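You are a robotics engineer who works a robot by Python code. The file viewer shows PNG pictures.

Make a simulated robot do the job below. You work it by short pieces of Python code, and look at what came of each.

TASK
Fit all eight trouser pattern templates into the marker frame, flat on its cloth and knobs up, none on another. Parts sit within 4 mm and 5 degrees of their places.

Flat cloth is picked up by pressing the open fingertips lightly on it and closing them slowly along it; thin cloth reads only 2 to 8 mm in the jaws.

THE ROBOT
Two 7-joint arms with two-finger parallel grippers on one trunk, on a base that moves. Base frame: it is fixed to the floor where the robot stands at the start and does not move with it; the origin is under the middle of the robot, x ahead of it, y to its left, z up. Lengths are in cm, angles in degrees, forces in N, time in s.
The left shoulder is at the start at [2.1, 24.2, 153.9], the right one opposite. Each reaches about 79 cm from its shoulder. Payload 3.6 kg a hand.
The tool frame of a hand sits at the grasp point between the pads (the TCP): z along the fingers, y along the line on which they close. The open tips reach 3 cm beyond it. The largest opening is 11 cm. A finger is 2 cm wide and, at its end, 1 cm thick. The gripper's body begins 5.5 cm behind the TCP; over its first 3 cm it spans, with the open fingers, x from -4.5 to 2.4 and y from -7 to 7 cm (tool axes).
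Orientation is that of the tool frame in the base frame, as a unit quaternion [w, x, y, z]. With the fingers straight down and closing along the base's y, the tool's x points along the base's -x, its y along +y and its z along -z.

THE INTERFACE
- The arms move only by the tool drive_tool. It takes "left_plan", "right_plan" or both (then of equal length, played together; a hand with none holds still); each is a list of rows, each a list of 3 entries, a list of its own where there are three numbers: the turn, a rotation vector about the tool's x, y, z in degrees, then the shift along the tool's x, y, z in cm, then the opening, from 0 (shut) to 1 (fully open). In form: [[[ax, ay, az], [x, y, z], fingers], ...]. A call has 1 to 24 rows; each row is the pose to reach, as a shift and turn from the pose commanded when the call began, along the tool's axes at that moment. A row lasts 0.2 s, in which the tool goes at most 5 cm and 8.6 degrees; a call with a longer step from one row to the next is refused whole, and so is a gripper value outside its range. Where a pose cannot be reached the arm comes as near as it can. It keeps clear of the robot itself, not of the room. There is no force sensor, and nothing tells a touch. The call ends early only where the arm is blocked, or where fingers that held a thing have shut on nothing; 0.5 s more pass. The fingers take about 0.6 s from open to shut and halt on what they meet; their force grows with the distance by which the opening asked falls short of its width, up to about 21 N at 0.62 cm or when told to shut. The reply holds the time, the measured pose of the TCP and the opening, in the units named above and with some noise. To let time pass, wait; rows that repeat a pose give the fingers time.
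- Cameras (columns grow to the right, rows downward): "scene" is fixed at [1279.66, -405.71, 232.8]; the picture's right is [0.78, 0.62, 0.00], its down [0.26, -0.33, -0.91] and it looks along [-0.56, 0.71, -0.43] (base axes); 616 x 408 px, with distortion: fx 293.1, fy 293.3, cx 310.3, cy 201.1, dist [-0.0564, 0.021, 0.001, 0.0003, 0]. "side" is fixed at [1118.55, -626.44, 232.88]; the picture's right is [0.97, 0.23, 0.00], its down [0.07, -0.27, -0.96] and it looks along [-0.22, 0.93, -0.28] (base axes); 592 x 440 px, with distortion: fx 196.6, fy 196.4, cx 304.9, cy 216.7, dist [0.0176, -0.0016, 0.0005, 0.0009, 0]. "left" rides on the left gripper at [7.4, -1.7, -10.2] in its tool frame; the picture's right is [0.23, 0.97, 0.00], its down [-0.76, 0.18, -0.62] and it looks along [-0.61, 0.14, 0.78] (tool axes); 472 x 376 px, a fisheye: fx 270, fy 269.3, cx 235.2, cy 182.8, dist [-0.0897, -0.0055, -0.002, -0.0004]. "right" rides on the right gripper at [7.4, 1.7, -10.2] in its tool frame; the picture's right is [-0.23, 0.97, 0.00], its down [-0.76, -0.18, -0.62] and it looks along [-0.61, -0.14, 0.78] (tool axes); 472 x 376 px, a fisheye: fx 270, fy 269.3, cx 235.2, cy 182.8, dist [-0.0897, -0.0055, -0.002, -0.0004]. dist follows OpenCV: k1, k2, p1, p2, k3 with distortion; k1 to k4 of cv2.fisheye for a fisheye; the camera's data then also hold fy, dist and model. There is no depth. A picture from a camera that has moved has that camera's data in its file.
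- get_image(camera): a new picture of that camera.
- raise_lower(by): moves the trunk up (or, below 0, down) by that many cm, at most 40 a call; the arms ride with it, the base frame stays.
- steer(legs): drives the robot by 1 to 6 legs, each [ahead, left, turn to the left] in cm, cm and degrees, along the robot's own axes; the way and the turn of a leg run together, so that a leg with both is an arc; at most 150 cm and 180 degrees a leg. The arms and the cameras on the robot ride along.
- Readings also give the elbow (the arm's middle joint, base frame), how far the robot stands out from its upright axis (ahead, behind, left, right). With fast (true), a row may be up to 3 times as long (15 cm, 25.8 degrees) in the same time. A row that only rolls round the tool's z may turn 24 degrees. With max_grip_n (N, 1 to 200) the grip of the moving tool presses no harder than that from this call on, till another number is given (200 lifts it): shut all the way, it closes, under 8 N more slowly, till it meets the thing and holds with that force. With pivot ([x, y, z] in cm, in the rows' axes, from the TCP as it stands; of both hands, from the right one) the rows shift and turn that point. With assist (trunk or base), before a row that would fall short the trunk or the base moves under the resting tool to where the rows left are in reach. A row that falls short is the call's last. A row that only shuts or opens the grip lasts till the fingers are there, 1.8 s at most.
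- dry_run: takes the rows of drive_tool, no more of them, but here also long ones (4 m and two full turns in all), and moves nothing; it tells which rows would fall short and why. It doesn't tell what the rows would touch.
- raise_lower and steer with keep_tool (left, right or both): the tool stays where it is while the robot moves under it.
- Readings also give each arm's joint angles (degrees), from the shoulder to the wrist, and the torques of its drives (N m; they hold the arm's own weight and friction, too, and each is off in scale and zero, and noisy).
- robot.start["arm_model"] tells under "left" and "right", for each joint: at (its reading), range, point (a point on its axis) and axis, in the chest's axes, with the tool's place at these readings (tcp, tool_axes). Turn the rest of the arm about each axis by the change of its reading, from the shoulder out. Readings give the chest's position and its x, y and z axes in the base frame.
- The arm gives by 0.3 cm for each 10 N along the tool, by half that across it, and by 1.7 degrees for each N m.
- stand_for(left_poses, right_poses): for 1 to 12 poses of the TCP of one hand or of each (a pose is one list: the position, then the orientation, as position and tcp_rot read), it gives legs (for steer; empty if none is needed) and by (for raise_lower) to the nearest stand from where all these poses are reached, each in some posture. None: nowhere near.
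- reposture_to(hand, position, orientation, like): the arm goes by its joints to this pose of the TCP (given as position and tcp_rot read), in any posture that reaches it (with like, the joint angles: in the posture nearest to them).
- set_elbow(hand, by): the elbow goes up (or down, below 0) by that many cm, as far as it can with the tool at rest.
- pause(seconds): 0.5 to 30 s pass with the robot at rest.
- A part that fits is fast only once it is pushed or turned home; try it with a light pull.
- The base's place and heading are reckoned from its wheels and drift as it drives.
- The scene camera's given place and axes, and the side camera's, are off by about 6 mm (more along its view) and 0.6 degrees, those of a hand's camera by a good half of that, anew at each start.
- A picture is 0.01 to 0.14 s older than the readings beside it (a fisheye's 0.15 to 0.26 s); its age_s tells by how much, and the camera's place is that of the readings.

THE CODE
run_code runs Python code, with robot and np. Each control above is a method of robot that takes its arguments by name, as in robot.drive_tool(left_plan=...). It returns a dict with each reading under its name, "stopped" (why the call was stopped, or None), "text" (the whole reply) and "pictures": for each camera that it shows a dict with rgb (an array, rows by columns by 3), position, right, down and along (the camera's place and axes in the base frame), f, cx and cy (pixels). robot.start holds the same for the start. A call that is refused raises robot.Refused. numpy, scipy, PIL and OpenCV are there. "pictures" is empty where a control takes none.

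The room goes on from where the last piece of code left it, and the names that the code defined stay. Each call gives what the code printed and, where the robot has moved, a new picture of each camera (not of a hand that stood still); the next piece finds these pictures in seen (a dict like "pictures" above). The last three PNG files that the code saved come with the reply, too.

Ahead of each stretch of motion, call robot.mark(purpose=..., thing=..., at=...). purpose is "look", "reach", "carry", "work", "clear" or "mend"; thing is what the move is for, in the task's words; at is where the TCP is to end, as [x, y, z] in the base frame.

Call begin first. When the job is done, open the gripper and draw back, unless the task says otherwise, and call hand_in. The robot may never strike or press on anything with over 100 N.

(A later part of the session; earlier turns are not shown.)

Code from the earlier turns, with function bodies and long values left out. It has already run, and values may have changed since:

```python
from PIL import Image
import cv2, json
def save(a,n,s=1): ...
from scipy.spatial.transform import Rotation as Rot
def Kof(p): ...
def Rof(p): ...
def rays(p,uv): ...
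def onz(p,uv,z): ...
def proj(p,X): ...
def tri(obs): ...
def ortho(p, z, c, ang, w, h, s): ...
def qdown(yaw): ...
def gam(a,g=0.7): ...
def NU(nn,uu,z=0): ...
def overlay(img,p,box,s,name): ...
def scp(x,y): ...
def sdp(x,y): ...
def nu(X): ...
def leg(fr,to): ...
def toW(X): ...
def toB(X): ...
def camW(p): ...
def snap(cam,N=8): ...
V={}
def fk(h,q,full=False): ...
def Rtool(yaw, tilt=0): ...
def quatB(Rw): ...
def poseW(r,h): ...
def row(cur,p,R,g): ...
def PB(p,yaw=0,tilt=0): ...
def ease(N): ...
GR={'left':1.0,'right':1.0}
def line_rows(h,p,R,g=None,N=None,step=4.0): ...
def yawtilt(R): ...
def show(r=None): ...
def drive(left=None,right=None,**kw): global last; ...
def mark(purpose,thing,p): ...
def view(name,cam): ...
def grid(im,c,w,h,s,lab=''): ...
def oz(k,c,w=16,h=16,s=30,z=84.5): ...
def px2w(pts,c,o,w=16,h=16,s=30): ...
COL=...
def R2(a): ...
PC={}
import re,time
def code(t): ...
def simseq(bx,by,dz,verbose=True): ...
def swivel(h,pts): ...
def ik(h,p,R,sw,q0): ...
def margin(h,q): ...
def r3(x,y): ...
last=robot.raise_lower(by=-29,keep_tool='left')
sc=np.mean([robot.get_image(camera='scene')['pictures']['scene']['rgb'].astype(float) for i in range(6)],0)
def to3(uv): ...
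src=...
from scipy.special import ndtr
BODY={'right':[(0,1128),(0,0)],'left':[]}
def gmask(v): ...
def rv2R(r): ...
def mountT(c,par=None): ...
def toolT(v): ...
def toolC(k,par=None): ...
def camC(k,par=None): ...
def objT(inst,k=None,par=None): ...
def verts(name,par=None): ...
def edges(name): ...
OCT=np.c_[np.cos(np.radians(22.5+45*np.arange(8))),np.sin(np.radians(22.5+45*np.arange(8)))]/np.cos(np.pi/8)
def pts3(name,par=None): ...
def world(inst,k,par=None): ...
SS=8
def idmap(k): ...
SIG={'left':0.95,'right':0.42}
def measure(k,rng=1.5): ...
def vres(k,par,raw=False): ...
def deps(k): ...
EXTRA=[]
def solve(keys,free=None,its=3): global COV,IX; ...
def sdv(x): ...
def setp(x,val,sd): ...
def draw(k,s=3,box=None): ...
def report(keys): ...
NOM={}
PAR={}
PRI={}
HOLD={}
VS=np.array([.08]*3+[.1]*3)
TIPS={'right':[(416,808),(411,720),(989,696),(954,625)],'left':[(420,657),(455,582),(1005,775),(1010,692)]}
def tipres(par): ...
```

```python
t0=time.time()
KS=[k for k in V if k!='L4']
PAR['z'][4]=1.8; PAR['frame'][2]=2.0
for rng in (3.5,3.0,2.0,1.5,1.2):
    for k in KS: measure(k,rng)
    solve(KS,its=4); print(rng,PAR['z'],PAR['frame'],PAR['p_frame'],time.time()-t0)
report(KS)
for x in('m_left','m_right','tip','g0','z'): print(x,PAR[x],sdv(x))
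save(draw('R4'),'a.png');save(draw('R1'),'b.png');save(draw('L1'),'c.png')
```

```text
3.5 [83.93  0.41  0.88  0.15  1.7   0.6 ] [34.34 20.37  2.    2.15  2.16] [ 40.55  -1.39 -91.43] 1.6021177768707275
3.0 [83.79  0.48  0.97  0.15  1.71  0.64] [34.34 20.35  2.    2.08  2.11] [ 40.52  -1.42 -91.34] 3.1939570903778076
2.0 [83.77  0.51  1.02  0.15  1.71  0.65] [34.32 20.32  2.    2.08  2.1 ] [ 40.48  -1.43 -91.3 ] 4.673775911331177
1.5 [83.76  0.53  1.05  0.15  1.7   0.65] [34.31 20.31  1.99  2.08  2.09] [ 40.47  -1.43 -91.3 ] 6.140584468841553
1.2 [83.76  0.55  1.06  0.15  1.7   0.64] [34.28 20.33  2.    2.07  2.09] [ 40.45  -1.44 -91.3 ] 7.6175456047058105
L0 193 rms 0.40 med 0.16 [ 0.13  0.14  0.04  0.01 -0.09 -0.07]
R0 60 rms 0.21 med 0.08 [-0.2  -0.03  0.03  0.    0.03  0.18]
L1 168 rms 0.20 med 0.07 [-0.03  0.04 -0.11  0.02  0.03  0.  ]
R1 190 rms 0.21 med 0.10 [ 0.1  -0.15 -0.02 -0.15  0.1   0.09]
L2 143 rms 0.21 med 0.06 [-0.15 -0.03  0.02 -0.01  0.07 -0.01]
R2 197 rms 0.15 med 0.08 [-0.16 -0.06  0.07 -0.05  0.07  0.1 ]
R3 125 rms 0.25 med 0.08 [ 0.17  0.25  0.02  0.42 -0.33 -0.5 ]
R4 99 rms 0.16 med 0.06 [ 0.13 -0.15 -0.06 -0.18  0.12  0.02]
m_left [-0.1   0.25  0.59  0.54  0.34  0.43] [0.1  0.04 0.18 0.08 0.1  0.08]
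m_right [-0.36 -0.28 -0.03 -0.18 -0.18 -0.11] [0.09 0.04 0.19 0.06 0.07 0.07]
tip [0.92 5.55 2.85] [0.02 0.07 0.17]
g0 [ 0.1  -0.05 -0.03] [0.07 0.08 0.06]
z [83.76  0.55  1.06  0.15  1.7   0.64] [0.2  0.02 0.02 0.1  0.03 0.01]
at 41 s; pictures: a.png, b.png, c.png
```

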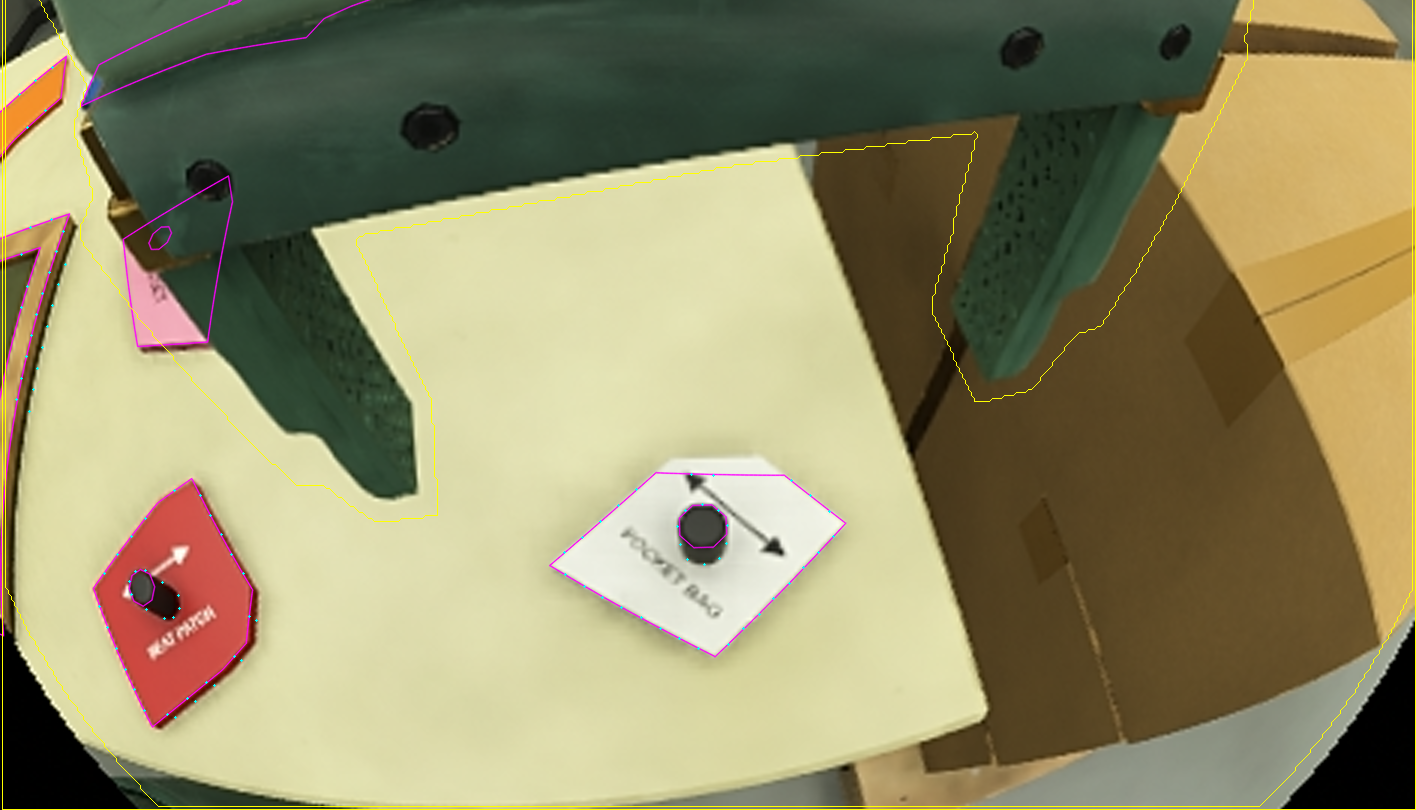

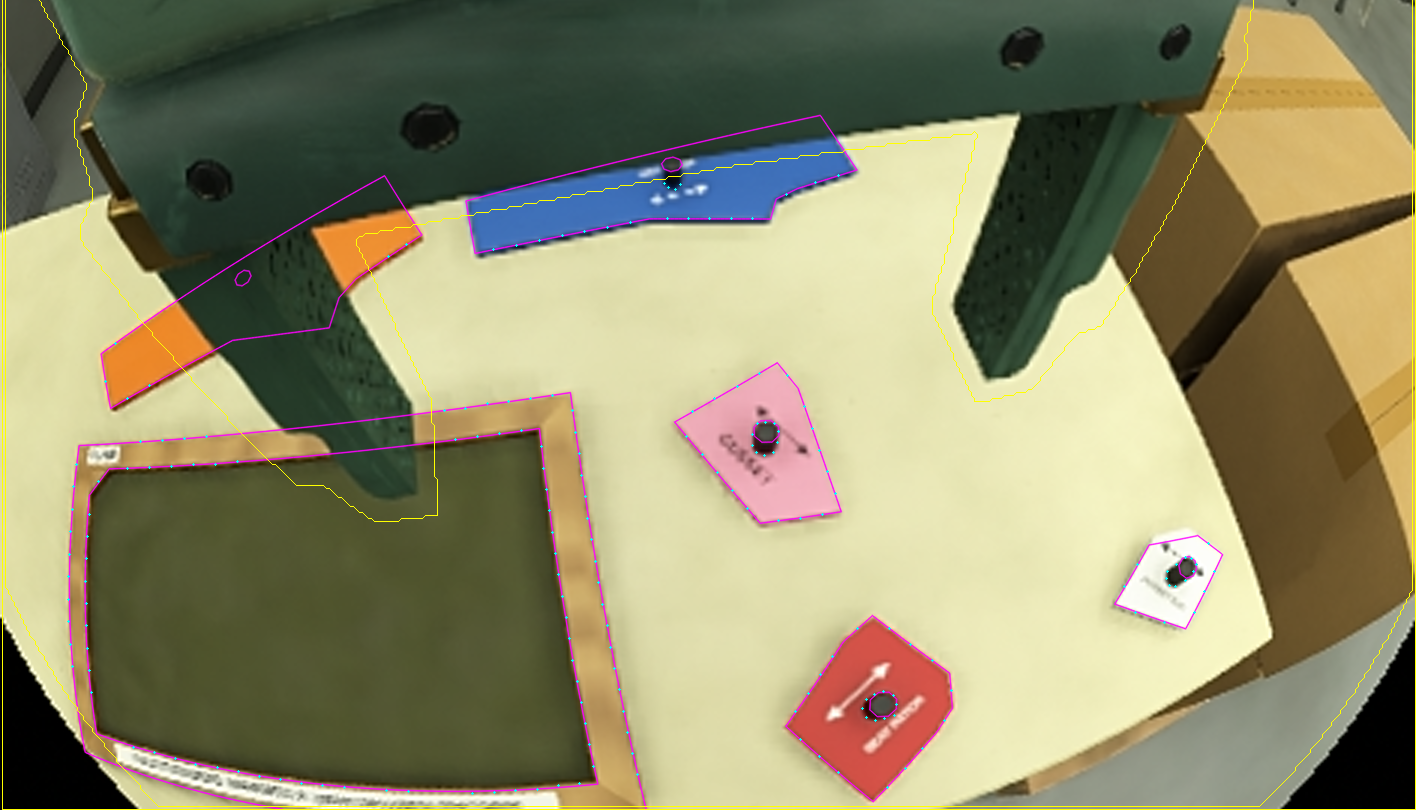

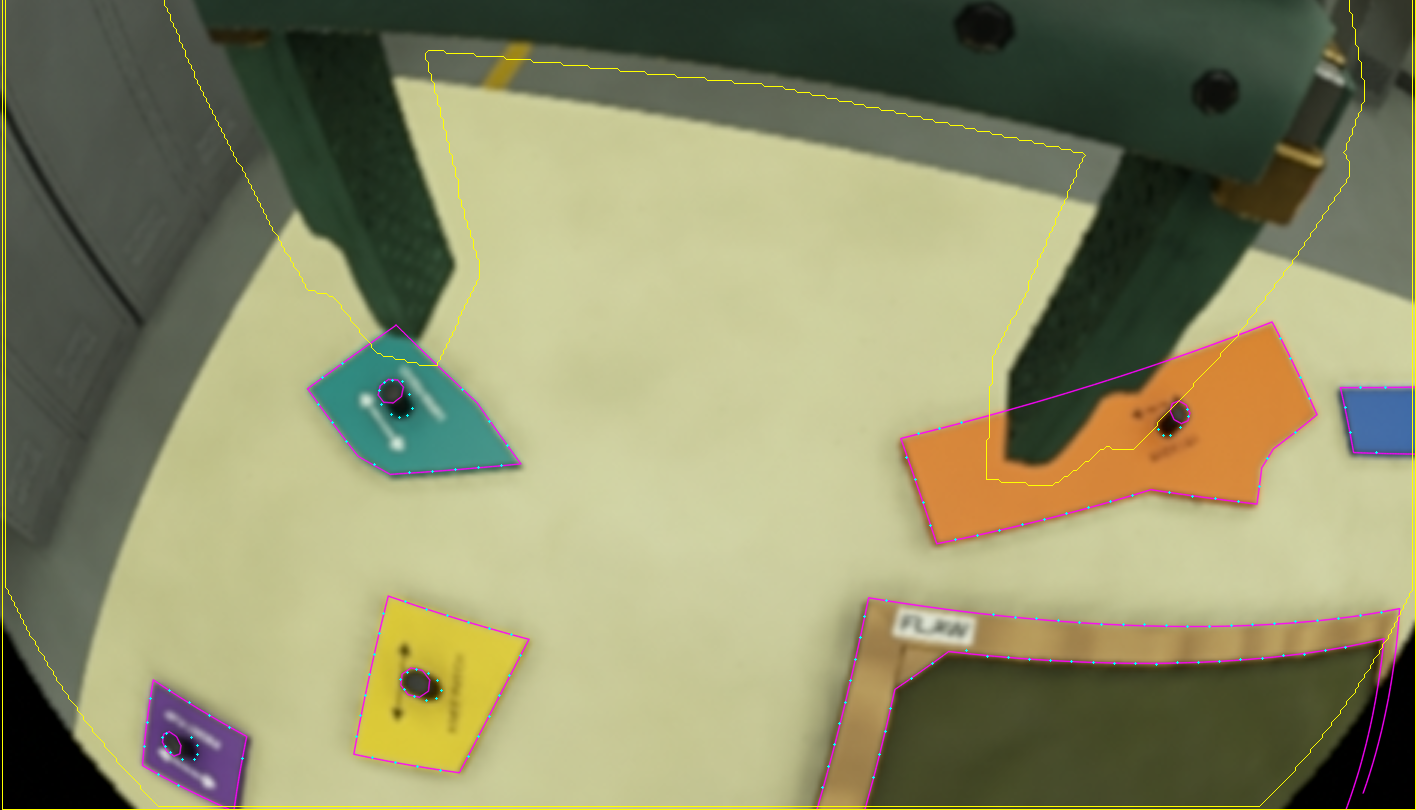

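```python
src=src.replace("if (z[:,s>.3]!=0).any() or","if (z[:,s>.3]>1).any() or"); E0=EXTRA; exec(src); EXTRA=E0
def tolocal(inst,k,pts):
    R,p=objT(inst,k); return ((onz(camC(k),[r3(*x) for x in pts],p[2])-p)@R)[:,:2]
w=verts('white').copy(); w[[3,4]]=tolocal('white:t','R4',[(762,773),(673,776)]); setp('s_white',w,.2)
for k in PC: setp('s_'+k,PAR['s_'+k],.2)
setp('z',[83.8,.55,1.05,.4,1.7,.64],np.array([2,.3,.4,.2,.5,.1]))
VS=np.array([.12]*3+[.12]*3)
for k in V: PRI['v_'+k]=(np.zeros(6),VS*(5 if k=='R3' else 1))
for rng in (1.5,1.2,1.2,1.0):
    for k in KS: measure(k,rng)
    solve(KS,its=3)
report(KS)
for x in('m_left','m_right','tip','g0','z','frame','p_frame'): print(x,PAR[x],sdv(x))
for k in KS:
    R,p=toolC(k); print(k,p-V[k]['tcp'][0],np.degrees(Rot.from_matrix(R@V[k]['tcp'][1].T).as_rotvec()))
from scipy.optimize import least_squares
NAMES=list(PC)
LAY={'white':[-14.4,6.7,0],'orange':[3.9,6.2,0],'red':[-13.2,-.5,0],'yellow':[-5.3,.9,180],'pink':[2.8,-1.6,5],'teal':[12.3,-1.1,183],'blue':[-4.3,-6.2,178],'purple':[13.6,-7,180]}
def placed(nm,ps): return verts(nm)@R2(ps[2]).T+np.array(ps[:2])
def segs(nm,ps):
    v=verts('frame')[:5] if nm=='frame' else placed(nm,ps); return list(zip(v,np.roll(v,-1,0)))
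def pairgap(s1,s2):
    a,b=s1;c,d=s2; L=np.linalg.norm(b-a); t=(b-a)/L; nn=np.array([t[1],-t[0]])
    tc,td=(c-a)@t,(d-a)@t; lo,hi=max(0,td),min(L,tc)
    if tc-td<1e-6: return None
    f=lambda x:((c+(d-c)*(tc-x)/(tc-td))-a)@nn
    return hi-lo,f(lo),f(hi),np.degrees(np.arccos(np.clip((tc-td)/np.linalg.norm(d-c),-1,1)))
def pairs(L,gmax=.9):
    out=[];ks=list(L)
    for i,a in enumerate(ks):
        for b in ks[i+1:]+['frame']:
            for ia,s1 in enumerate(segs(a,L[a])):
                for ib,s2 in enumerate(segs(b,L.get(b))):
                    g=pairgap(s1,s2)
                    if g and g[0]>.9 and g[3]<13 and abs(g[1]+g[2])/2<gmax: out.append((a,ia,b,ib))
    return out
def gaps(L,pp): return [pairgap(segs(a,L[a])[ia],segs(b,L.get(b))[ib]) for a,ia,b,ib in pp]
def nominal():
    global LAY,GAP,PP
    for rep in range(2):
        PP=pairs(LAY)
        def f(x):
            L={k:x[3*i:3*i+3] for i,k in enumerate(LAY)}
            return np.concatenate([(np.array(g[1:3])-(x[-1] if p[2]=='frame' else x[-2]))*np.sqrt(np.clip(g[0],.1,6)) for g,p in zip(gaps(L,PP),PP)])
        s=least_squares(f,np.r_[np.concatenate([LAY[k] for k in LAY]),.2,.2]); LAY={k:s.x[3*i:3*i+3] for i,k in enumerate(LAY)}; GAP=s.x[-2:]
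nominal(); print('gaps',GAP,LAY)
for p,g in zip(PP,gaps(LAY,PP)): print(p,np.array(g))
def drawlay(L,name):
    im=np.full((900,1480,3),(190,150,90),np.uint8); T=lambda v:((v*[41,-41]+[740,450])*16).astype(np.int32)
    cv2.fillPoly(im,[T(verts('frame')[:5])],(20,25,10),cv2.LINE_AA,4)
    for k in L:
        cv2.fillPoly(im,[T(placed(k,L[k]))],COL[k],cv2.LINE_AA,4); cv2.circle(im,tuple(T(np.array(L[k][:2]))),26*16,(0,0,0),-1,cv2.LINE_AA,4)
    save(im,name)
drawlay(LAY,'a.png')
```

```text
L0 182 rms 0.27 med 0.16 [ 0.16  0.15  0.05 -0.01 -0.04 -0.07]
R0 62 rms 0.21 med 0.09 [-0.17  0.    0.07  0.05 -0.09  0.09]
L1 169 rms 0.18 med 0.07 [-0.1   0.03 -0.14  0.01  0.03  0.02]
R1 196 rms 0.22 med 0.10 [ 0.12 -0.17 -0.02 -0.01  0.04  0.02]
L2 144 rms 0.19 med 0.05 [-0.13  0.02  0.01 -0.    0.04 -0.05]
R2 199 rms 0.15 med 0.07 [-0.12  0.02  0.07  0.07 -0.02 -0.04]
R3 132 rms 0.15 med 0.06 [ 0.19  0.36 -0.04  0.57 -0.46 -0.66]
R4 103 rms 0.15 med 0.05 [ 0.23 -0.05 -0.03 -0.07  0.08 -0.12]
m_left [-0.06  0.23  0.53  0.55  0.31  0.35] [0.1  0.04 0.19 0.09 0.11 0.1 ]
m_right [-0.32 -0.24 -0.09 -0.02 -0.16 -0.27] [0.1  0.04 0.19 0.07 0.08 0.09]
tip [0.92 5.58 2.86] [0.02 0.07 0.17]
g0 [ 0.17  0.08 -0.1 ] [0.1  0.11 0.08]
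z [83.84  0.57  1.08  0.41  1.69  0.64] [0.2  0.02 0.02 0.09 0.03 0.01]
frame [34.25 20.32  1.99  2.08  2.1 ] [0.05 0.03 0.01 0.06 0.07]
p_frame [ 40.48  -1.38 -91.28] [0.12 0.08 0.09]
L0 [0.16 0.34 0.05] [ 0.02 -0.02 -0.09]
R0 [-0.17  0.27 -0.04] [ 0.01 -0.1  -0.07]
L1 [ 0.24  0.01 -0.06] [-0.05 -0.01 -0.08]
R1 [0.14 0.01 0.11] [0.07 0.21 0.  ]
L2 [-0.2   0.15  0.07] [ 0.07  0.02 -0.06]
R2 [-0.19  0.06  0.19] [ 0.02  0.   -0.04]
R3 [0.21 0.4  0.07] [ 0.56 -0.56 -0.77]
R4 [0.27 0.08 0.06] [-0.06  0.   -0.03]
gaps [0.22 0.14] {'white': array([-14.29,   6.65,   0.42]), 'orange': array([3.83, 6.19, 0.43]), 'red': array([-13.24,   0.18,  -1.4 ]), 'yellow': array([ -5.2 ,   0.6 , 180.27]), 'pink': array([ 2.51, -1.09,  4.39]), 'teal': array([ 12.46,  -1.49, 182.17]), 'blue': array([ -4.25,  -6.83, 178.69]), 'purple': array([ 13.66,  -7.29, 179.85])}
('white', 1, 'orange', 0) [5.68 0.19 0.2  0.07]
('white', 0, 'red', 6) [5.34 0.2  0.21 0.11]
('white', 2, 'frame', 2) [3.43 0.13 0.15 0.36]
('white', 3, 'frame', 1) [2.78 0.11 0.09 0.38]
('white', 4, 'frame', 0) [5.15 0.13 0.11 0.14]
('orange', 1, 'red', 5) [1.68 0.27 0.15 4.29]
('orange', 1, 'yellow', 0) [8.48 0.24 0.21 0.22]
('orange', 1, 'pink', 3) [1.93 0.19 0.31 3.54]
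('orange', 2, 'pink', 2) [7.78 0.24 0.23 0.09]
('orange', 3, 'teal', 2) [2.19 0.36 0.15 5.64]
('orange', 4, 'teal', 1) [1.83 0.23 0.2  1.07]
('orange', 5, 'teal', 0) [5.38 0.15 0.22 0.74]
('orange', 6, 'frame', 3) [7.46 0.1  0.13 0.24]
('orange', 7, 'frame', 2) [28.4   0.12  0.18  0.1 ]
('red', 4, 'yellow', 1) [5.13 0.23 0.21 0.19]
('red', 1, 'blue', 4) [4.81 0.19 0.24 0.53]
('red', 2, 'blue', 3) [1.57 0.24 0.19 1.92]
('red', 3, 'blue', 2) [1.88 0.28 0.03 7.43]
('red', 0, 'frame', 0) [6.29 0.12 0.14 0.16]
('yellow', 3, 'pink', 4) [6.95 0.22 0.23 0.05]
('yellow', 2, 'blue', 1) [7.51 0.26 0.2  0.42]
('pink', 1, 'teal', 2) [4.32 0.24 0.19 0.69]
('pink', 0, 'blue', 0) [7.55 0.23 0.26 0.18]
('teal', 3, 'blue', 0) [4.08 0.16 0.23 0.98]
('teal', 4, 'purple', 1) [6.69 0.28 0.14 1.18]
('teal', 5, 'frame', 3) [6.26 0.12 0.17 0.38]
('blue', 7, 'purple', 2) [4.95 0.15 0.32 1.94]
('blue', 5, 'frame', 0) [6.2  0.16 0.18 0.12]
('blue', 6, 'frame', 4) [26.93  0.17  0.13  0.08]
('purple', 0, 'frame', 3) [6.01 0.14 0.16 0.2 ]
('purple', 3, 'frame', 4) [6.85 0.16 0.1  0.5 ]
at 41 s; pictures: a.png
```

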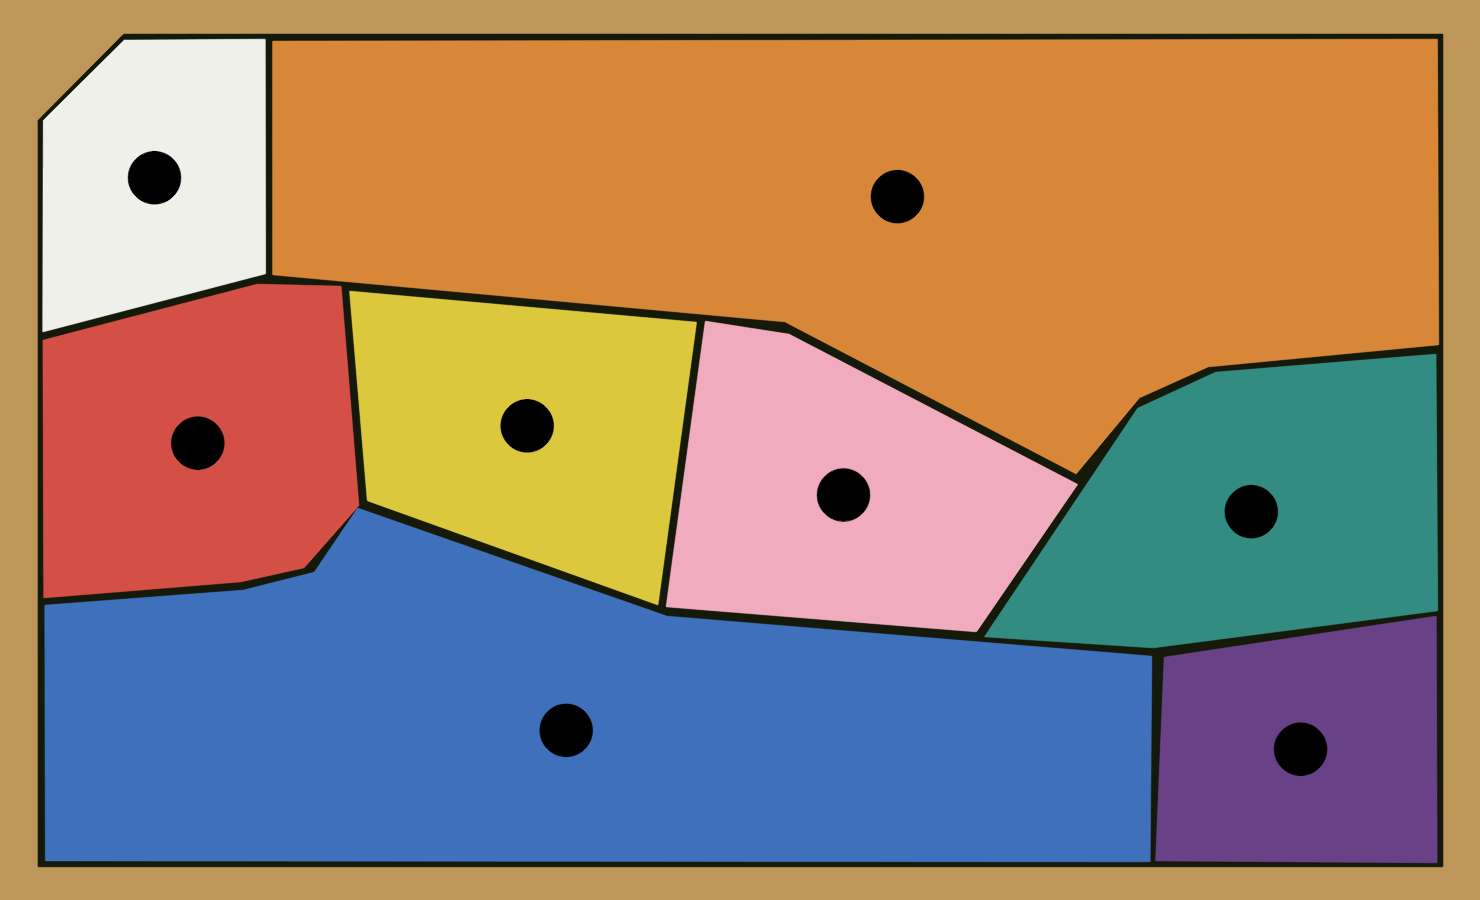

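```python
# re-gauge: local axes = frame axes when in place
for k in NAMES:
    a=LAY[k][2]; setp('s_'+k,verts(k)@R2(a).T,.15); ps=PAR['p_'+k+':t'].copy(); ps[2]=(ps[2]-a+180)%360-180
    setp('p_'+k+':t',ps,np.array([2,2,.01])); LAY[k]=np.array([*LAY[k][:2],0.]); print(k,ps,'turn',(PAR['p_frame'][2]-ps[2]+180)%360-180)
def F2W(ps): f=PAR['p_frame']; return np.array([*(f[:2]+R2(f[2])@np.array(ps[:2])),f[2]+ps[2]])
def W2F(ps): f=PAR['p_frame']; return np.array([*(R2(-f[2])@(np.array(ps[:2])-f[:2])),(ps[2]-f[2]+180)%360-180])
def trap(N,t0,t1,a=None):
    T=t1-t0; a=min(T/2,a or T*.3)/T; t=np.clip((np.arange(1,N+1)-t0)/T,0,1); v=1/(1-a)
    return np.where(t<a,v*t*t/(2*a),np.where(t>1-a,1-v*(1-t)**2/(2*a),v*(t-a/2)))
def arc(h,p,yaw,tilt=0,ztop=None,g=None,N=None,cur=None,up=3,dn=3,d0=1.5,d1=1.5,bulge=(0,0),gt=None,turn=None,acc=None,rt=None):
    """flowing path: up, across (turning), down"""
    cur=cur or poseW(last,h); p=np.array(p,float); p0,R0=cur; y0,t0_,_=yawtilt(R0); t0_=-t0_
    dy=(yaw-y0+180)%360-180
    if turn is not None: dy+=360*round((turn-dy)/360)
    if ztop is None: d0=d1=0
    if N is None: N=int(np.ceil(max(np.linalg.norm(p-p0)/4.4/.7,abs(dy)/8.2/.7,3)+d0+d1))
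    s=trap(N,d0,N-d1,acc); sr=s if rt is None else trap(N,*rt); X=p0+(p-p0)*s[:,None]; X[:,:2]+=np.outer(4*s*(1-s),bulge)
    if ztop is not None: X[:,2]=p0[2]+(ztop-p0[2])*trap(N,0,up,up/2)+(p[2]-ztop)*trap(N,N-dn,N,dn/2)
    g0=GR[h]; g=g0 if g is None else g; gs=g0+(g-g0)*trap(N,*(gt or (0,N*.6)))
    E=Rot.from_matrix(Rtool(y0,t0_).T@R0).as_rotvec()
    return [row(cur,X[i],Rtool(y0+dy*sr[i],t0_+(tilt-t0_)*sr[i])@Rot.from_rotvec(E*(1-sr[i])).as_matrix(),gs[i]) for i in range(N)]
print(yawtilt(Rtool(20,10)))
STATE={k:k+':t' for k in NAMES}
def look(name,cam,free=(),rngs=(3.5,2.0,1.2),sd=1):
    view(name,cam); V[name]['inst']=[i for i in STATE.values() if ':h' not in i or HAND[i]==cam]; setp('v_'+name,np.zeros(6),VS*np.array([1.5,1.5,1,1.5,1.5,1.5])*sd)
    for rng in rngs:
        measure(name,rng); solve([name],free=['v_'+name]+['p_'+x for x in free],its=4)
    if name not in KS: KS.append(name)
    report([name])
    R,p=toolC(name); return p,R
HAND={}
def inhand_rel(name,inst):
    R,p=toolC(name); Ro,po=objT(inst,name); return R.T@(po-p),(np.degrees(np.arctan2(Ro[1,0],Ro[0,0]))-yawtilt(R)[0]+22.5)%45-22.5
def grasp_pose(k,yaw0,tilt=0,clear=.3):
    R,p=objT(k+':t'); a=PAR['p_'+k+':t'][2]; yaw=a+45*round((yaw0-a)/45); Rt=Rtool(yaw,tilt)
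    c=p+[0,0,clear+.93*abs(np.sin(np.radians(tilt)))+.7]; return c-Rt[:,2]*(PAR['tip'][2]-.7),yaw
p,yaw=grasp_pose('white',0); print(p,yaw)
R_,p_=toolC('R4')
mark('reach','white template (pocket bag)',p)
drive(right=arc('right',p,yaw,g=.33,N=6,cur=(p_,R_)))
look('R5','right'); print(inhand_rel('R5','white:t')); save(draw('R5'),'a.png')
```

```text
teal [57.13 41.32 56.11] turn -147.39124187882
yellow [43.94 34.99 10.29] turn -101.57038654171632
purple [33.89 46.53 94.39] turn 174.3295905889297
pink [  46.94  -30.63 -151.46] turn 60.17862487261479
red [ 30.86 -32.27 -61.05] turn -30.232234705742428
white [  31.23  -51.64 -146.32] turn 55.0426712309648
orange [ 64.42   1.58 -65.08] turn -26.198208233407854
blue [ 67.55 -29.69  96.46] turn 172.25530573957985
(np.float64(19.999999999999996), np.float64(9.999999999999998), np.float64(-1.987846675914698e-16))
[ 31.23 -51.64  87.57] -11.323457792297944
t 42.4 stopped None chest [  9.67  -0.41 124.98] [ 1.   -0.01 -0.1 ] travel [-36.3, 40.1] out [55.8, 30.3, 50.2, 59.1] base [ 6.68 -0.53] 142.9
left [ 56.63  24.17 108.93] [ 0.18  0.18 -0.18] w 10.98 q [74.4, 39.8, -52.7, 94.8, 136.2, -149.9, 108.5] elbow [ 36.31  42.09 117.24]
right [ 31.05 -51.75  87.64] [-11.21   0.1    0.05] w 3.61 q [-39.2, 58.8, 29.1, 112.9, 91.7, -97.4, 46.5] elbow [  2.67 -51.78 112.46]
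{"right joints allow a turn about the tool's z of": [120.0, -220.0]}
R5 62 rms 0.29 med 0.18 [ 0.04  0.02  0.15  0.21  0.18 -0.08]
(array([-0.15,  0.16,  3.37]), np.float64(0.10790120083387933))
at 42 s; pictures: scene, right, side, a.png
```

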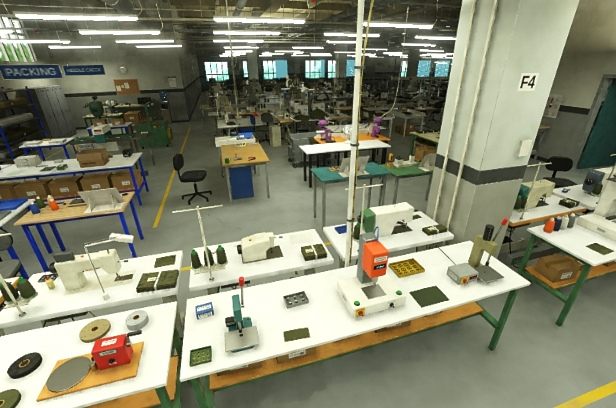

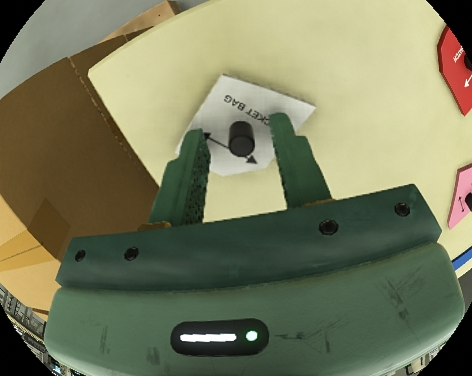

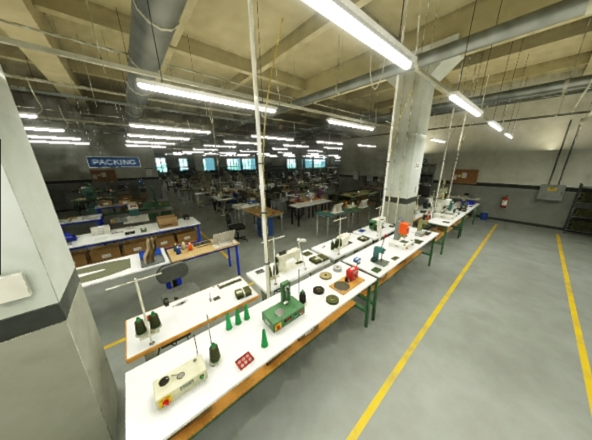

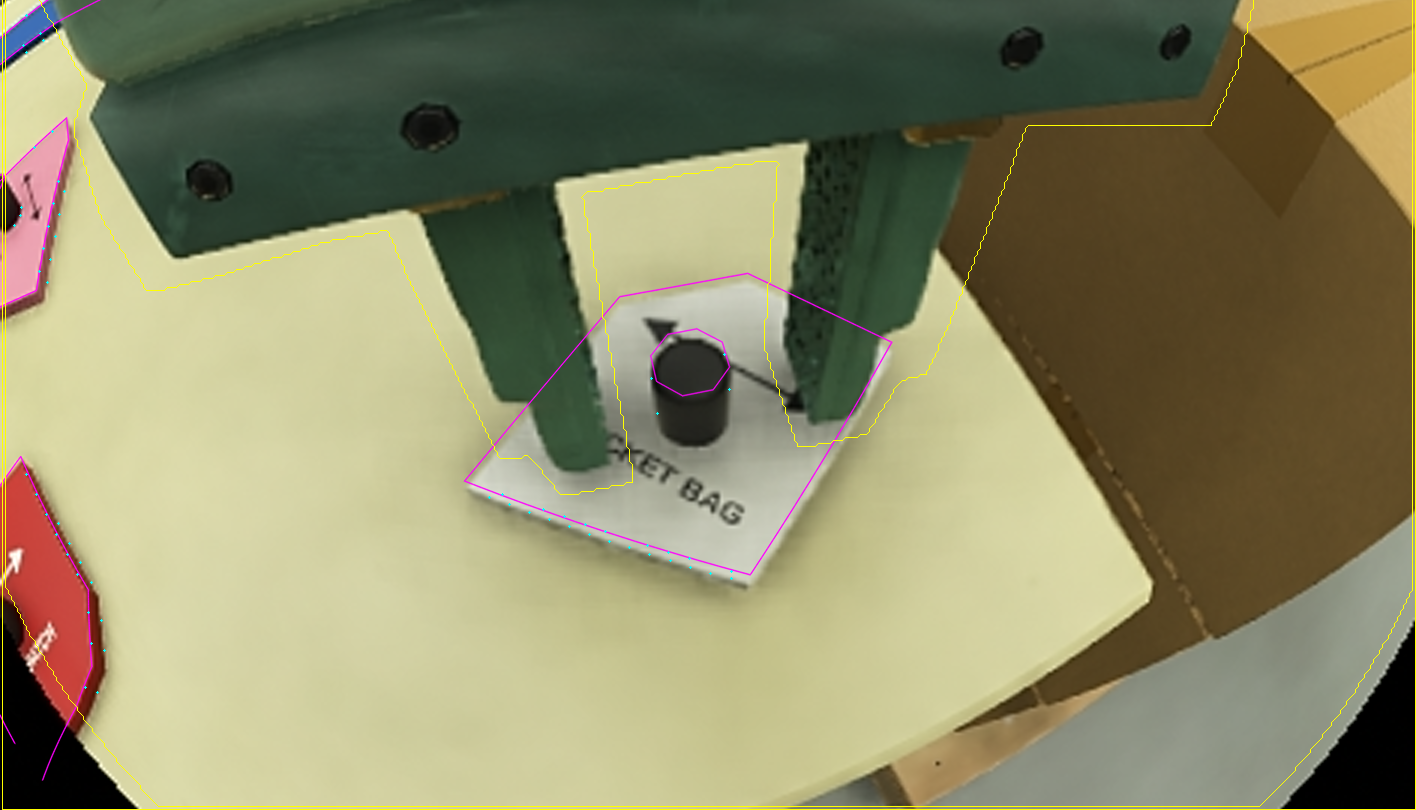

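```python
src=src.replace("if w>2*s2+1 and zid[1]","if rng<1.3 and w>2*s2+1 and zid[1]")
src=src.replace("([(3.1,1.15,0.95),(0.3,1.25,1.3)],[(0.9,1.35,1.6),(-5.5,1.4,1.7)])","([(2.9,1.0,0.8),(0.3,1.05,1.1)],[(0.6,1.1,1.45),(-5.5,1.2,1.55)])").replace("for dy in(-.15,t)","for dy in(-.03,t)")
E0=EXTRA; exec(src); EXTRA=E0
def score(name): e=vres(name,PAR,True); return np.exp(-(e/.4)**2/2).sum()
def refit(name,free=(),starts=None,hstarts=None):
    fr=['v_'+name]+['p_'+x for x in free]; x0={x:PAR[x].copy() for x in fr}; best=None
    for dx,dy in starts or [(0,0),(.25,0),(-.25,0),(0,.25),(0,-.25)]:
        for x in fr: PAR[x]=x0[x].copy()
        PAR[fr[0]][:2]+=[dx,dy]
        for x in fr[1:]: PAR[x][:2]+=np.array([dx,dy])*(.5 if ':h' in x else 0)
        for rng in (3.0,2.0,1.4):
            measure(name,rng); solve([name],free=fr,its=4)
        s=score(name)
        if best is None or s>best[0]: best=(s,{x:PAR[x].copy() for x in fr})
    PAR.update(best[1])
    for rng in (1.4,1.1,1.1):
        measure(name,rng); solve([name],free=fr,its=3)
    report([name])
def look(name,cam,free=(),sd=1):
    view(name,cam); V[name]['inst']=[i for i in STATE.values() if ':h' not in i or HAND[i]==cam]; setp('v_'+name,np.zeros(6),VS*np.array([1.5,1.5,1,1.5,1.5,1.5])*sd)
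    refit(name,free)
    if name not in KS: KS.append(name)
    R,p=toolC(name); return p,R
PAR['v_R5'][:]=0; refit('R5')
for rep in range(2):
    for k in KS: measure(k,1.1)
    solve(KS,its=2)
report(KS[-2:]); print(PAR['z'],PAR['m_right'],PAR['tip'])
print(inhand_rel('R5','white:t')); save(draw('R5',6,(130,50,350,230)),'a.png')
```

```text
R5 78 rms 0.29 med 0.13 [0.23 0.01 0.18 0.11 0.24 0.24]
R4 106 rms 0.12 med 0.05 [ 0.18 -0.06 -0.07 -0.06  0.06 -0.13]
R5 79 rms 0.24 med 0.09 [0.17 0.   0.15 0.08 0.18 0.18]
[83.81  0.57  1.07  0.4   1.71  0.65] [-0.33 -0.25 -0.1  -0.03 -0.1  -0.28] [0.92 5.58 2.86]
(array([0.03, 0.16, 3.41]), np.float64(-0.1562900261693585))
at 42 s; pictures: a.png
```

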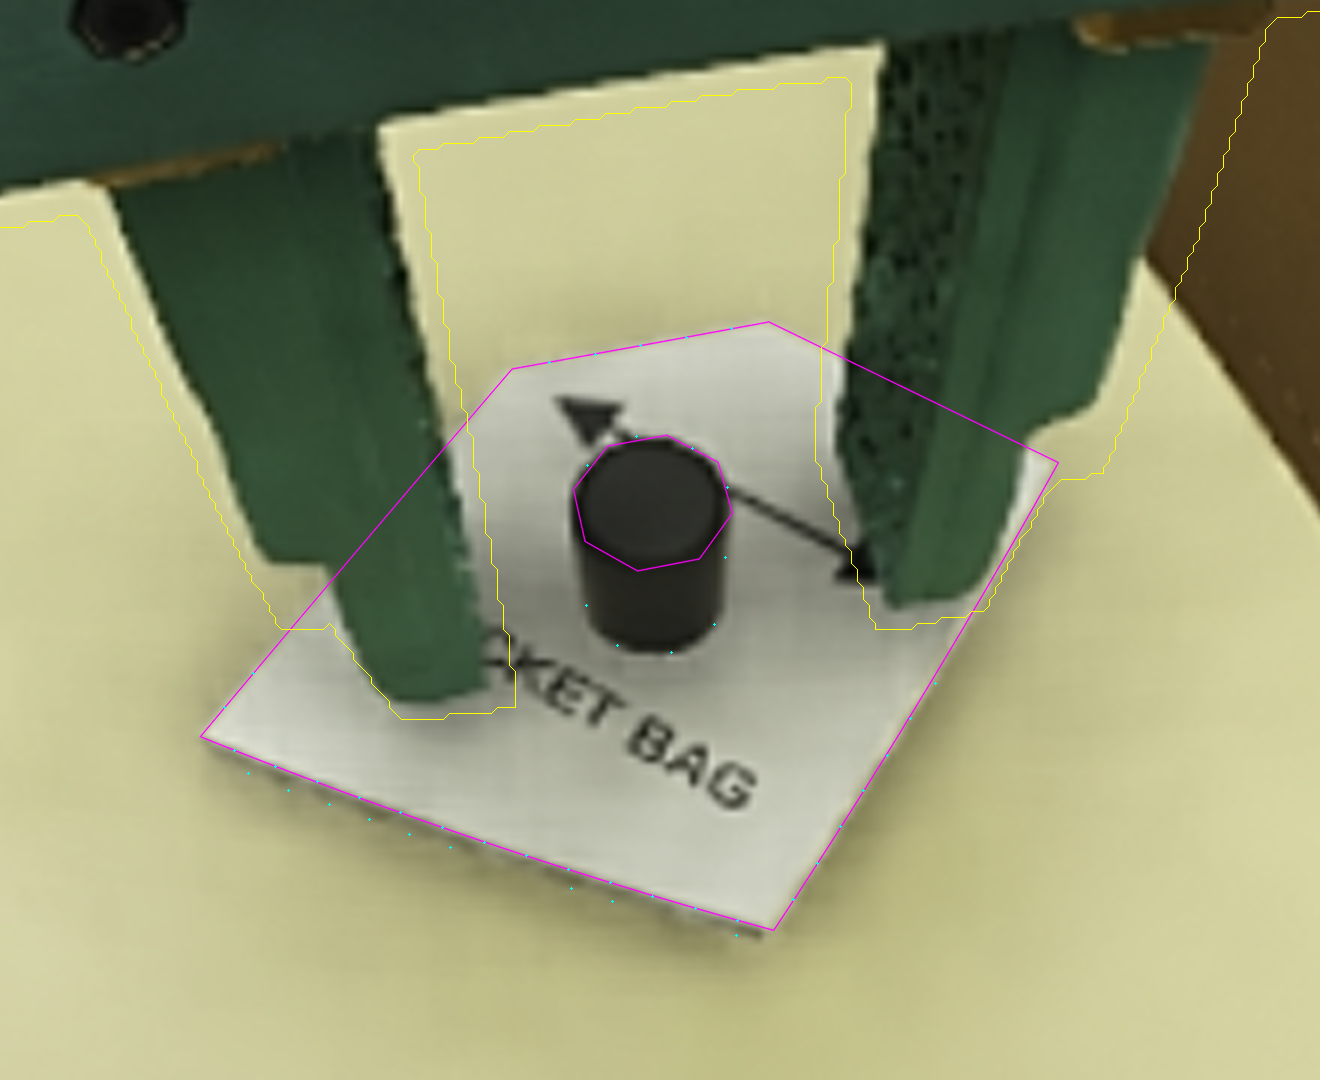

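```python
def close_on(k,h,name,want=3.22):
    rel,_=inhand_rel(name,k+':t'); R,p=toolC(name); tl=yawtilt(R)[1]
    pg,yaw=grasp_pose(k,yawtilt(R)[0],tl,clear=want-PAR['tip'][2]); d=R.T@(pg-p); print('closing shift',d)
    d=[float(x) for x in d]
    drive(**{h:[[[0,0,0],d,.2],[[0,0,0],d,0.]]})
    i=k+':h'; yaw=yawtilt(R)[0]; Ro,po=objT(k+':t'); HOLD[i]=R.T@Ro; HAND[i]=h; STATE[k]=i
    l=Ro.T@(po-pg); setp('p_'+i,[l[0],l[1],0,l[2],0,0],np.array([.2,.2,3,.1,.4,.4]))
def arc(h,p,yaw,tilt=0,ztop=None,g=None,N=None,cur=None,up=3,dn=3,d0=1.5,d1=1.5,bulge=(0,0),gt=None,turn=None,acc=None,rt=None,racc=None,Rend=None):
    cur=cur or poseW(last,h); p=np.array(p,float); p0,R0=cur; y0,t0_,_=yawtilt(R0)
    if Rend is not None: yaw,tilt,_=yawtilt(Rend)
    dy=(yaw-y0+180)%360-180
    if turn is not None: dy+=360*round((turn-dy)/360)
    if ztop is None: d0=d1=0
    if N is None: N=int(np.ceil(max(np.linalg.norm(p-p0)/4.4/.7,abs(dy)/8.2/.7,3)+d0+d1))
    s=trap(N,d0,N-d1,acc); sr=s if rt is None else trap(N,*rt,racc); X=p0+(p-p0)*s[:,None]; X[:,:2]+=np.outer(4*s*(1-s),bulge)
    if ztop is not None: X[:,2]=p0[2]+(ztop-p0[2])*trap(N,0,up,up/2)+(p[2]-ztop)*trap(N,N-dn,N,dn/2)
    g0=GR[h]; g=g0 if g is None else g; gs=g0+(g-g0)*trap(N,*(gt or (0,N*.6)))
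    E=Rot.from_matrix(Rtool(y0,t0_).T@R0).as_rotvec(); E1=np.zeros(3) if Rend is None else Rot.from_matrix(Rtool(yaw,tilt).T@Rend).as_rotvec()
    return [row(cur,X[i],Rtool(y0+dy*sr[i],t0_+(tilt-t0_)*sr[i])@Rot.from_rotvec(E*(1-sr[i])+E1*sr[i]).as_matrix(),np.clip(gs[i],0,1)) for i in range(N)]
def tool_for(k,psF,dz):
    """tool pose that puts the held piece level at frame pose psF, dz above the cloth"""
    i=k+':h'; d=PAR['p_'+i]; Rh=HOLD[i]@rv2R([d[4],d[5],0])@rv2R([0,0,d[2]]); ph=HOLD[i]@[d[0],d[1],d[3]]
    w=F2W(psF); zt,th,zf,zc,hk,rk=PAR['z']; R=rv2R([0,0,w[2]])@Rh.T
    return np.array([w[0],w[1],zt+zc+th+dz])-R@ph,R
close_on('white','right','R5')
look('R6','right',['white:h']); print(PAR['p_white:h'],inhand_rel('R6','white:h'),objT('white:h','R6')[1]); save(draw('R6',6,(130,50,350,230)),'a.png')
pT,RT=tool_for('white',LAY['white']+[.7,-.7,0],.8); R_,p_=toolC('R6')
Rr=arc('right',pT,0,Rend=RT,ztop=92.3,N=24,cur=(p_,R_),acc=5,bulge=(3,0))
pp,yp=grasp_pose('purple',49); Lr=arc('left',pp+[0,0,7],yp,g=.33,N=16); Lr=Lr+[Lr[-1]]*8
print(pT,robot.dry_run(left_plan=Lr,right_plan=Rr)['text'])
```

```text
closing shift [0.03 0.16 0.19]
t 43.2 stopped stopped in row 2 (right hand): the arm was blocked; the commanded pose is now the measured one chest [  9.68  -0.42 124.98] [ 1.   -0.01 -0.1 ] travel [-36.3, 40.0] out [55.8, 30.3, 50.2, 59.0] base [ 6.68 -0.53] 142.9
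left [ 56.63  24.15 108.91] [ 0.18  0.07 -0.22] w 10.98 q [74.4, 39.8, -52.7, 94.8, 136.2, -149.9, 108.5] elbow [ 36.31  42.09 117.24]
right [ 31.03 -51.67  87.57] [-11.25   0.05  -0.1 ] w 1.56 q [-39.3, 58.9, 28.9, 113.2, 91.5, -97.4, 46.9] elbow [  2.67 -51.78 112.46]
{"right joints allow a turn about the tool's z of": [120.0, -210.0], 'stopped in row 2 (right hand)': 'the arm was blocked; the commanded pose is now the measured one'}
R6 71 rms 0.14 med 0.07 [ 0.22 -0.05 -0.08 -0.11  0.25 -0.24]
[-0.02  0.01  0.34 -3.13 -0.42  0.12] (array([-0.03,  0.01,  3.13]), np.float64(0.1823252721249844)) [ 31.14 -51.67  84.45]
[46.69 12.07 88.71] right hand would fall short: row 13, 14, 15, 16, 17, 18, 19, 20, 21, 22, 23, 24 (row 13: joint 1, 2 at its end (1 is at the shoulder); short by 3.3 cm and 3.0 degrees; another posture of the arm reaches the last pose; with assist the robot looks for a place from which the rows are in reach)
at 43 s; pictures: scene, right, side, a.png
```

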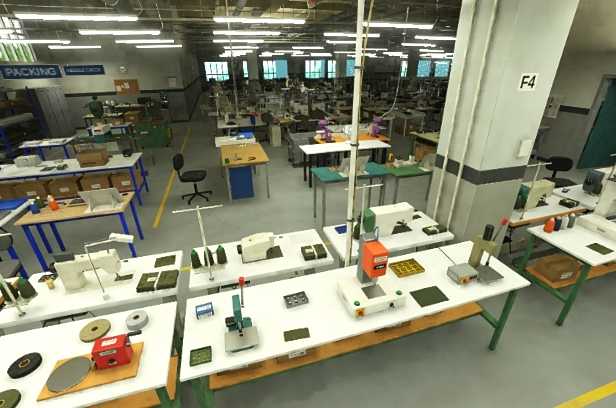

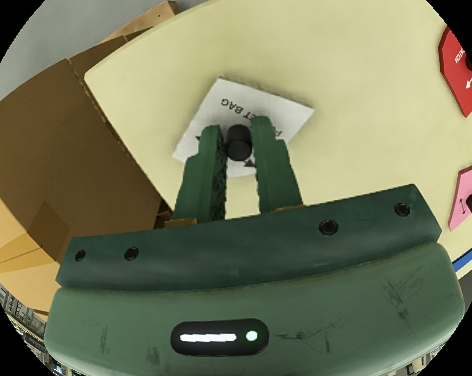

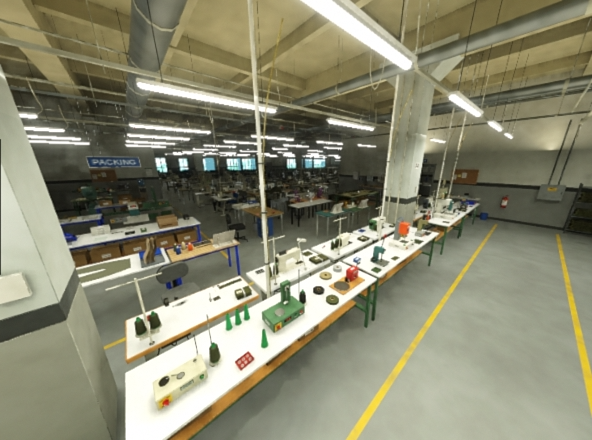

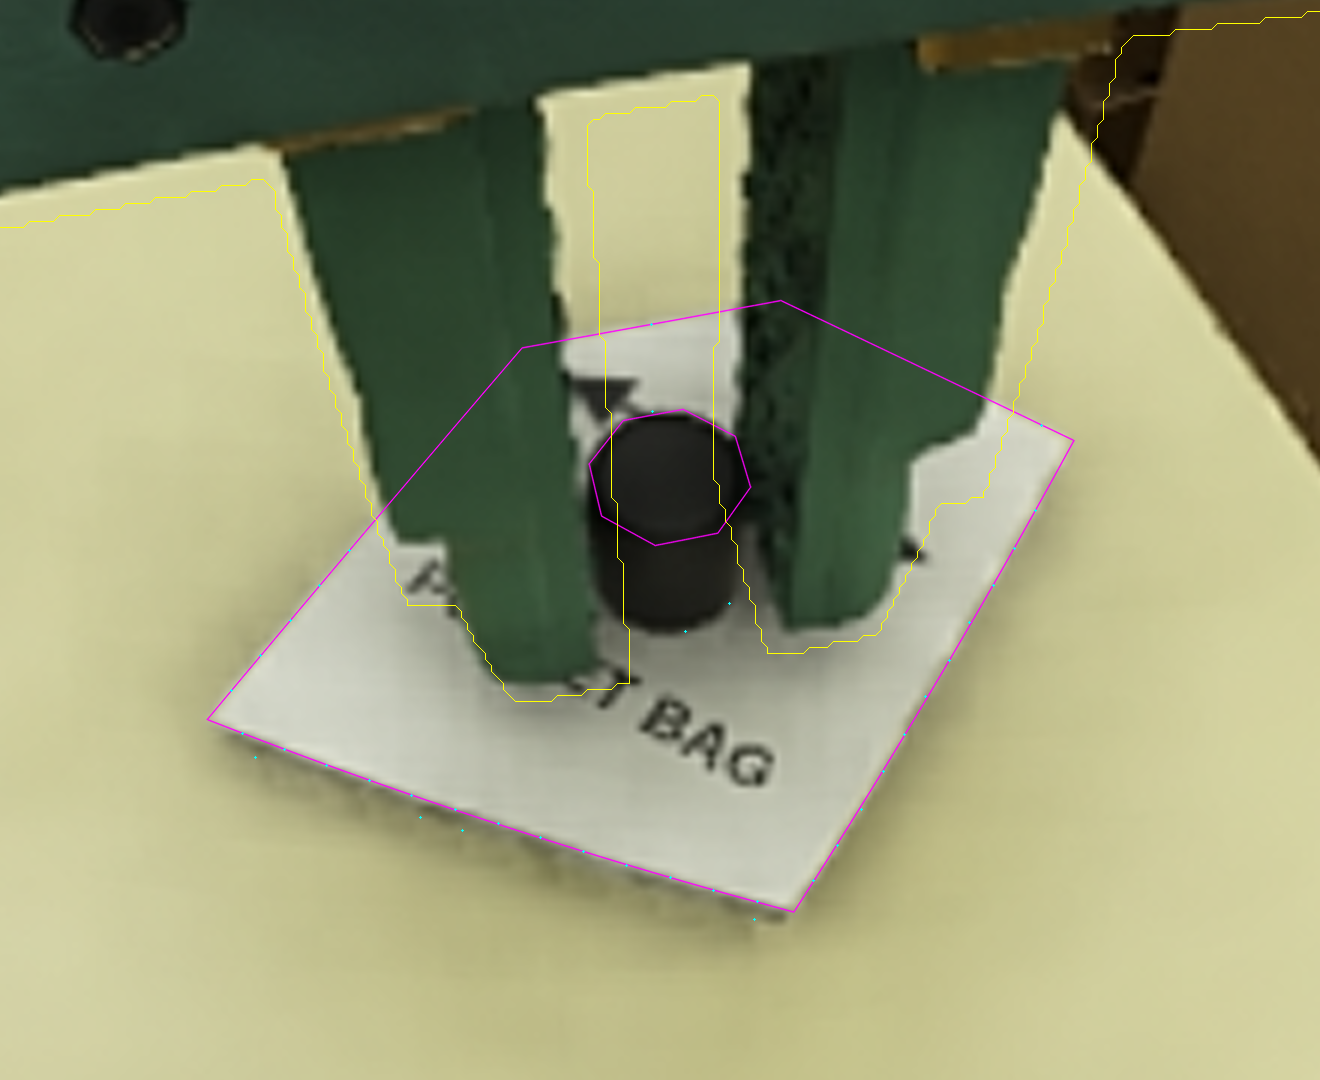

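```python
print(last['text']); print(V['R5']['r']['right_joint torques'])
drive(right=[[[0,0,0],[0,0,0],0.]]); print(last['right_joint torques'])
KS.remove('R6')
look('R7','right',['white:h']); print(PAR['p_white:h'],inhand_rel('R7','white:h'),objT('white:h','R7')[1]); save(draw('R7',6,(130,50,350,230)),'a.png')
```

```text
t: 43.2
left_position: [60.85, -54.74, 108.91]
left_tcp_rot: [-0.002, 0.949, -0.314, 0.0]
left_gripper_width: 10.98
left_joint angles: [74.4, 39.8, -52.7, 94.8, 136.2, -149.9, 108.5]
left_joint torques: [15.38, 1.93, 5.94, 1.36, -0.02, 0.22, 0.1]
left_elbow: [66.37, -81.27, 117.24]
right_position: [126.76, -9.36, 87.57]
right_tcp_rot: [-0.001, 0.913, -0.407, 0.0]
right_gripper_width: 1.56
right_joint angles: [-39.3, 58.9, 28.9, 113.2, 91.5, -97.4, 46.9]
right_joint torques: [2.63, 8.61, 5.14, 2.62, -0.07, -0.01, -0.08]
right_elbow: [149.54, -26.26, 112.46]
right joints allow a turn about the tool's z of: [120.0, -210.0]
trunk travel left (down, up): [-36.3, 40.0]
robot x, y, heading: [115.63, -64.9, 142.9]
stands out: [55.8, 30.3, 50.2, 59.0]
chest position: [113.16, -63.19, 124.98]
chest axes: [[-0.7936, 0.6006, -0.0974], [-0.6035, -0.7974, 0.0001], [-0.0776, 0.0588, 0.9952]]
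stopped in row 2 (right hand): the arm was blocked; the commanded pose is now the measured one
[1.79, 8.59, 5.77, 3.07, -0.07, -0.05, -0.09]
t 43.8 stopped None chest [  9.68  -0.4  124.98] [ 1.   -0.01 -0.1 ] travel [-36.3, 40.0] out [55.8, 30.3, 50.2, 59.0] base [ 6.68 -0.53] 142.9
left [ 56.63  24.17 108.91] [ 0.18  0.18 -0.18] w 10.98 q [74.4, 39.8, -52.7, 94.8, 136.2, -149.9, 108.5] elbow [ 36.31  42.09 117.24]
right [ 31.07 -51.65  87.59] [-11.25  -0.     0.  ] w 1.28 q [-39.2, 59.0, 28.9, 113.1, 91.7, -97.4, 46.9] elbow [  2.67 -51.78 112.46]
{"right joints allow a turn about the tool's z of": [120.0, -210.0]}
[1.94, 9.45, 5.04, 2.34, -0.08, -0.14, -0.06]
R7 68 rms 0.18 med 0.06 [ 0.23 -0.06 -0.1  -0.1   0.21 -0.2 ]
[-0.02  0.01 -0.2  -3.15 -0.12  0.13] (array([-0.03,  0.  ,  3.15]), np.float64(-0.35486897758326563)) [ 31.2  -51.67  84.43]
at 44 s; pictures: scene, right, side, a.png
```

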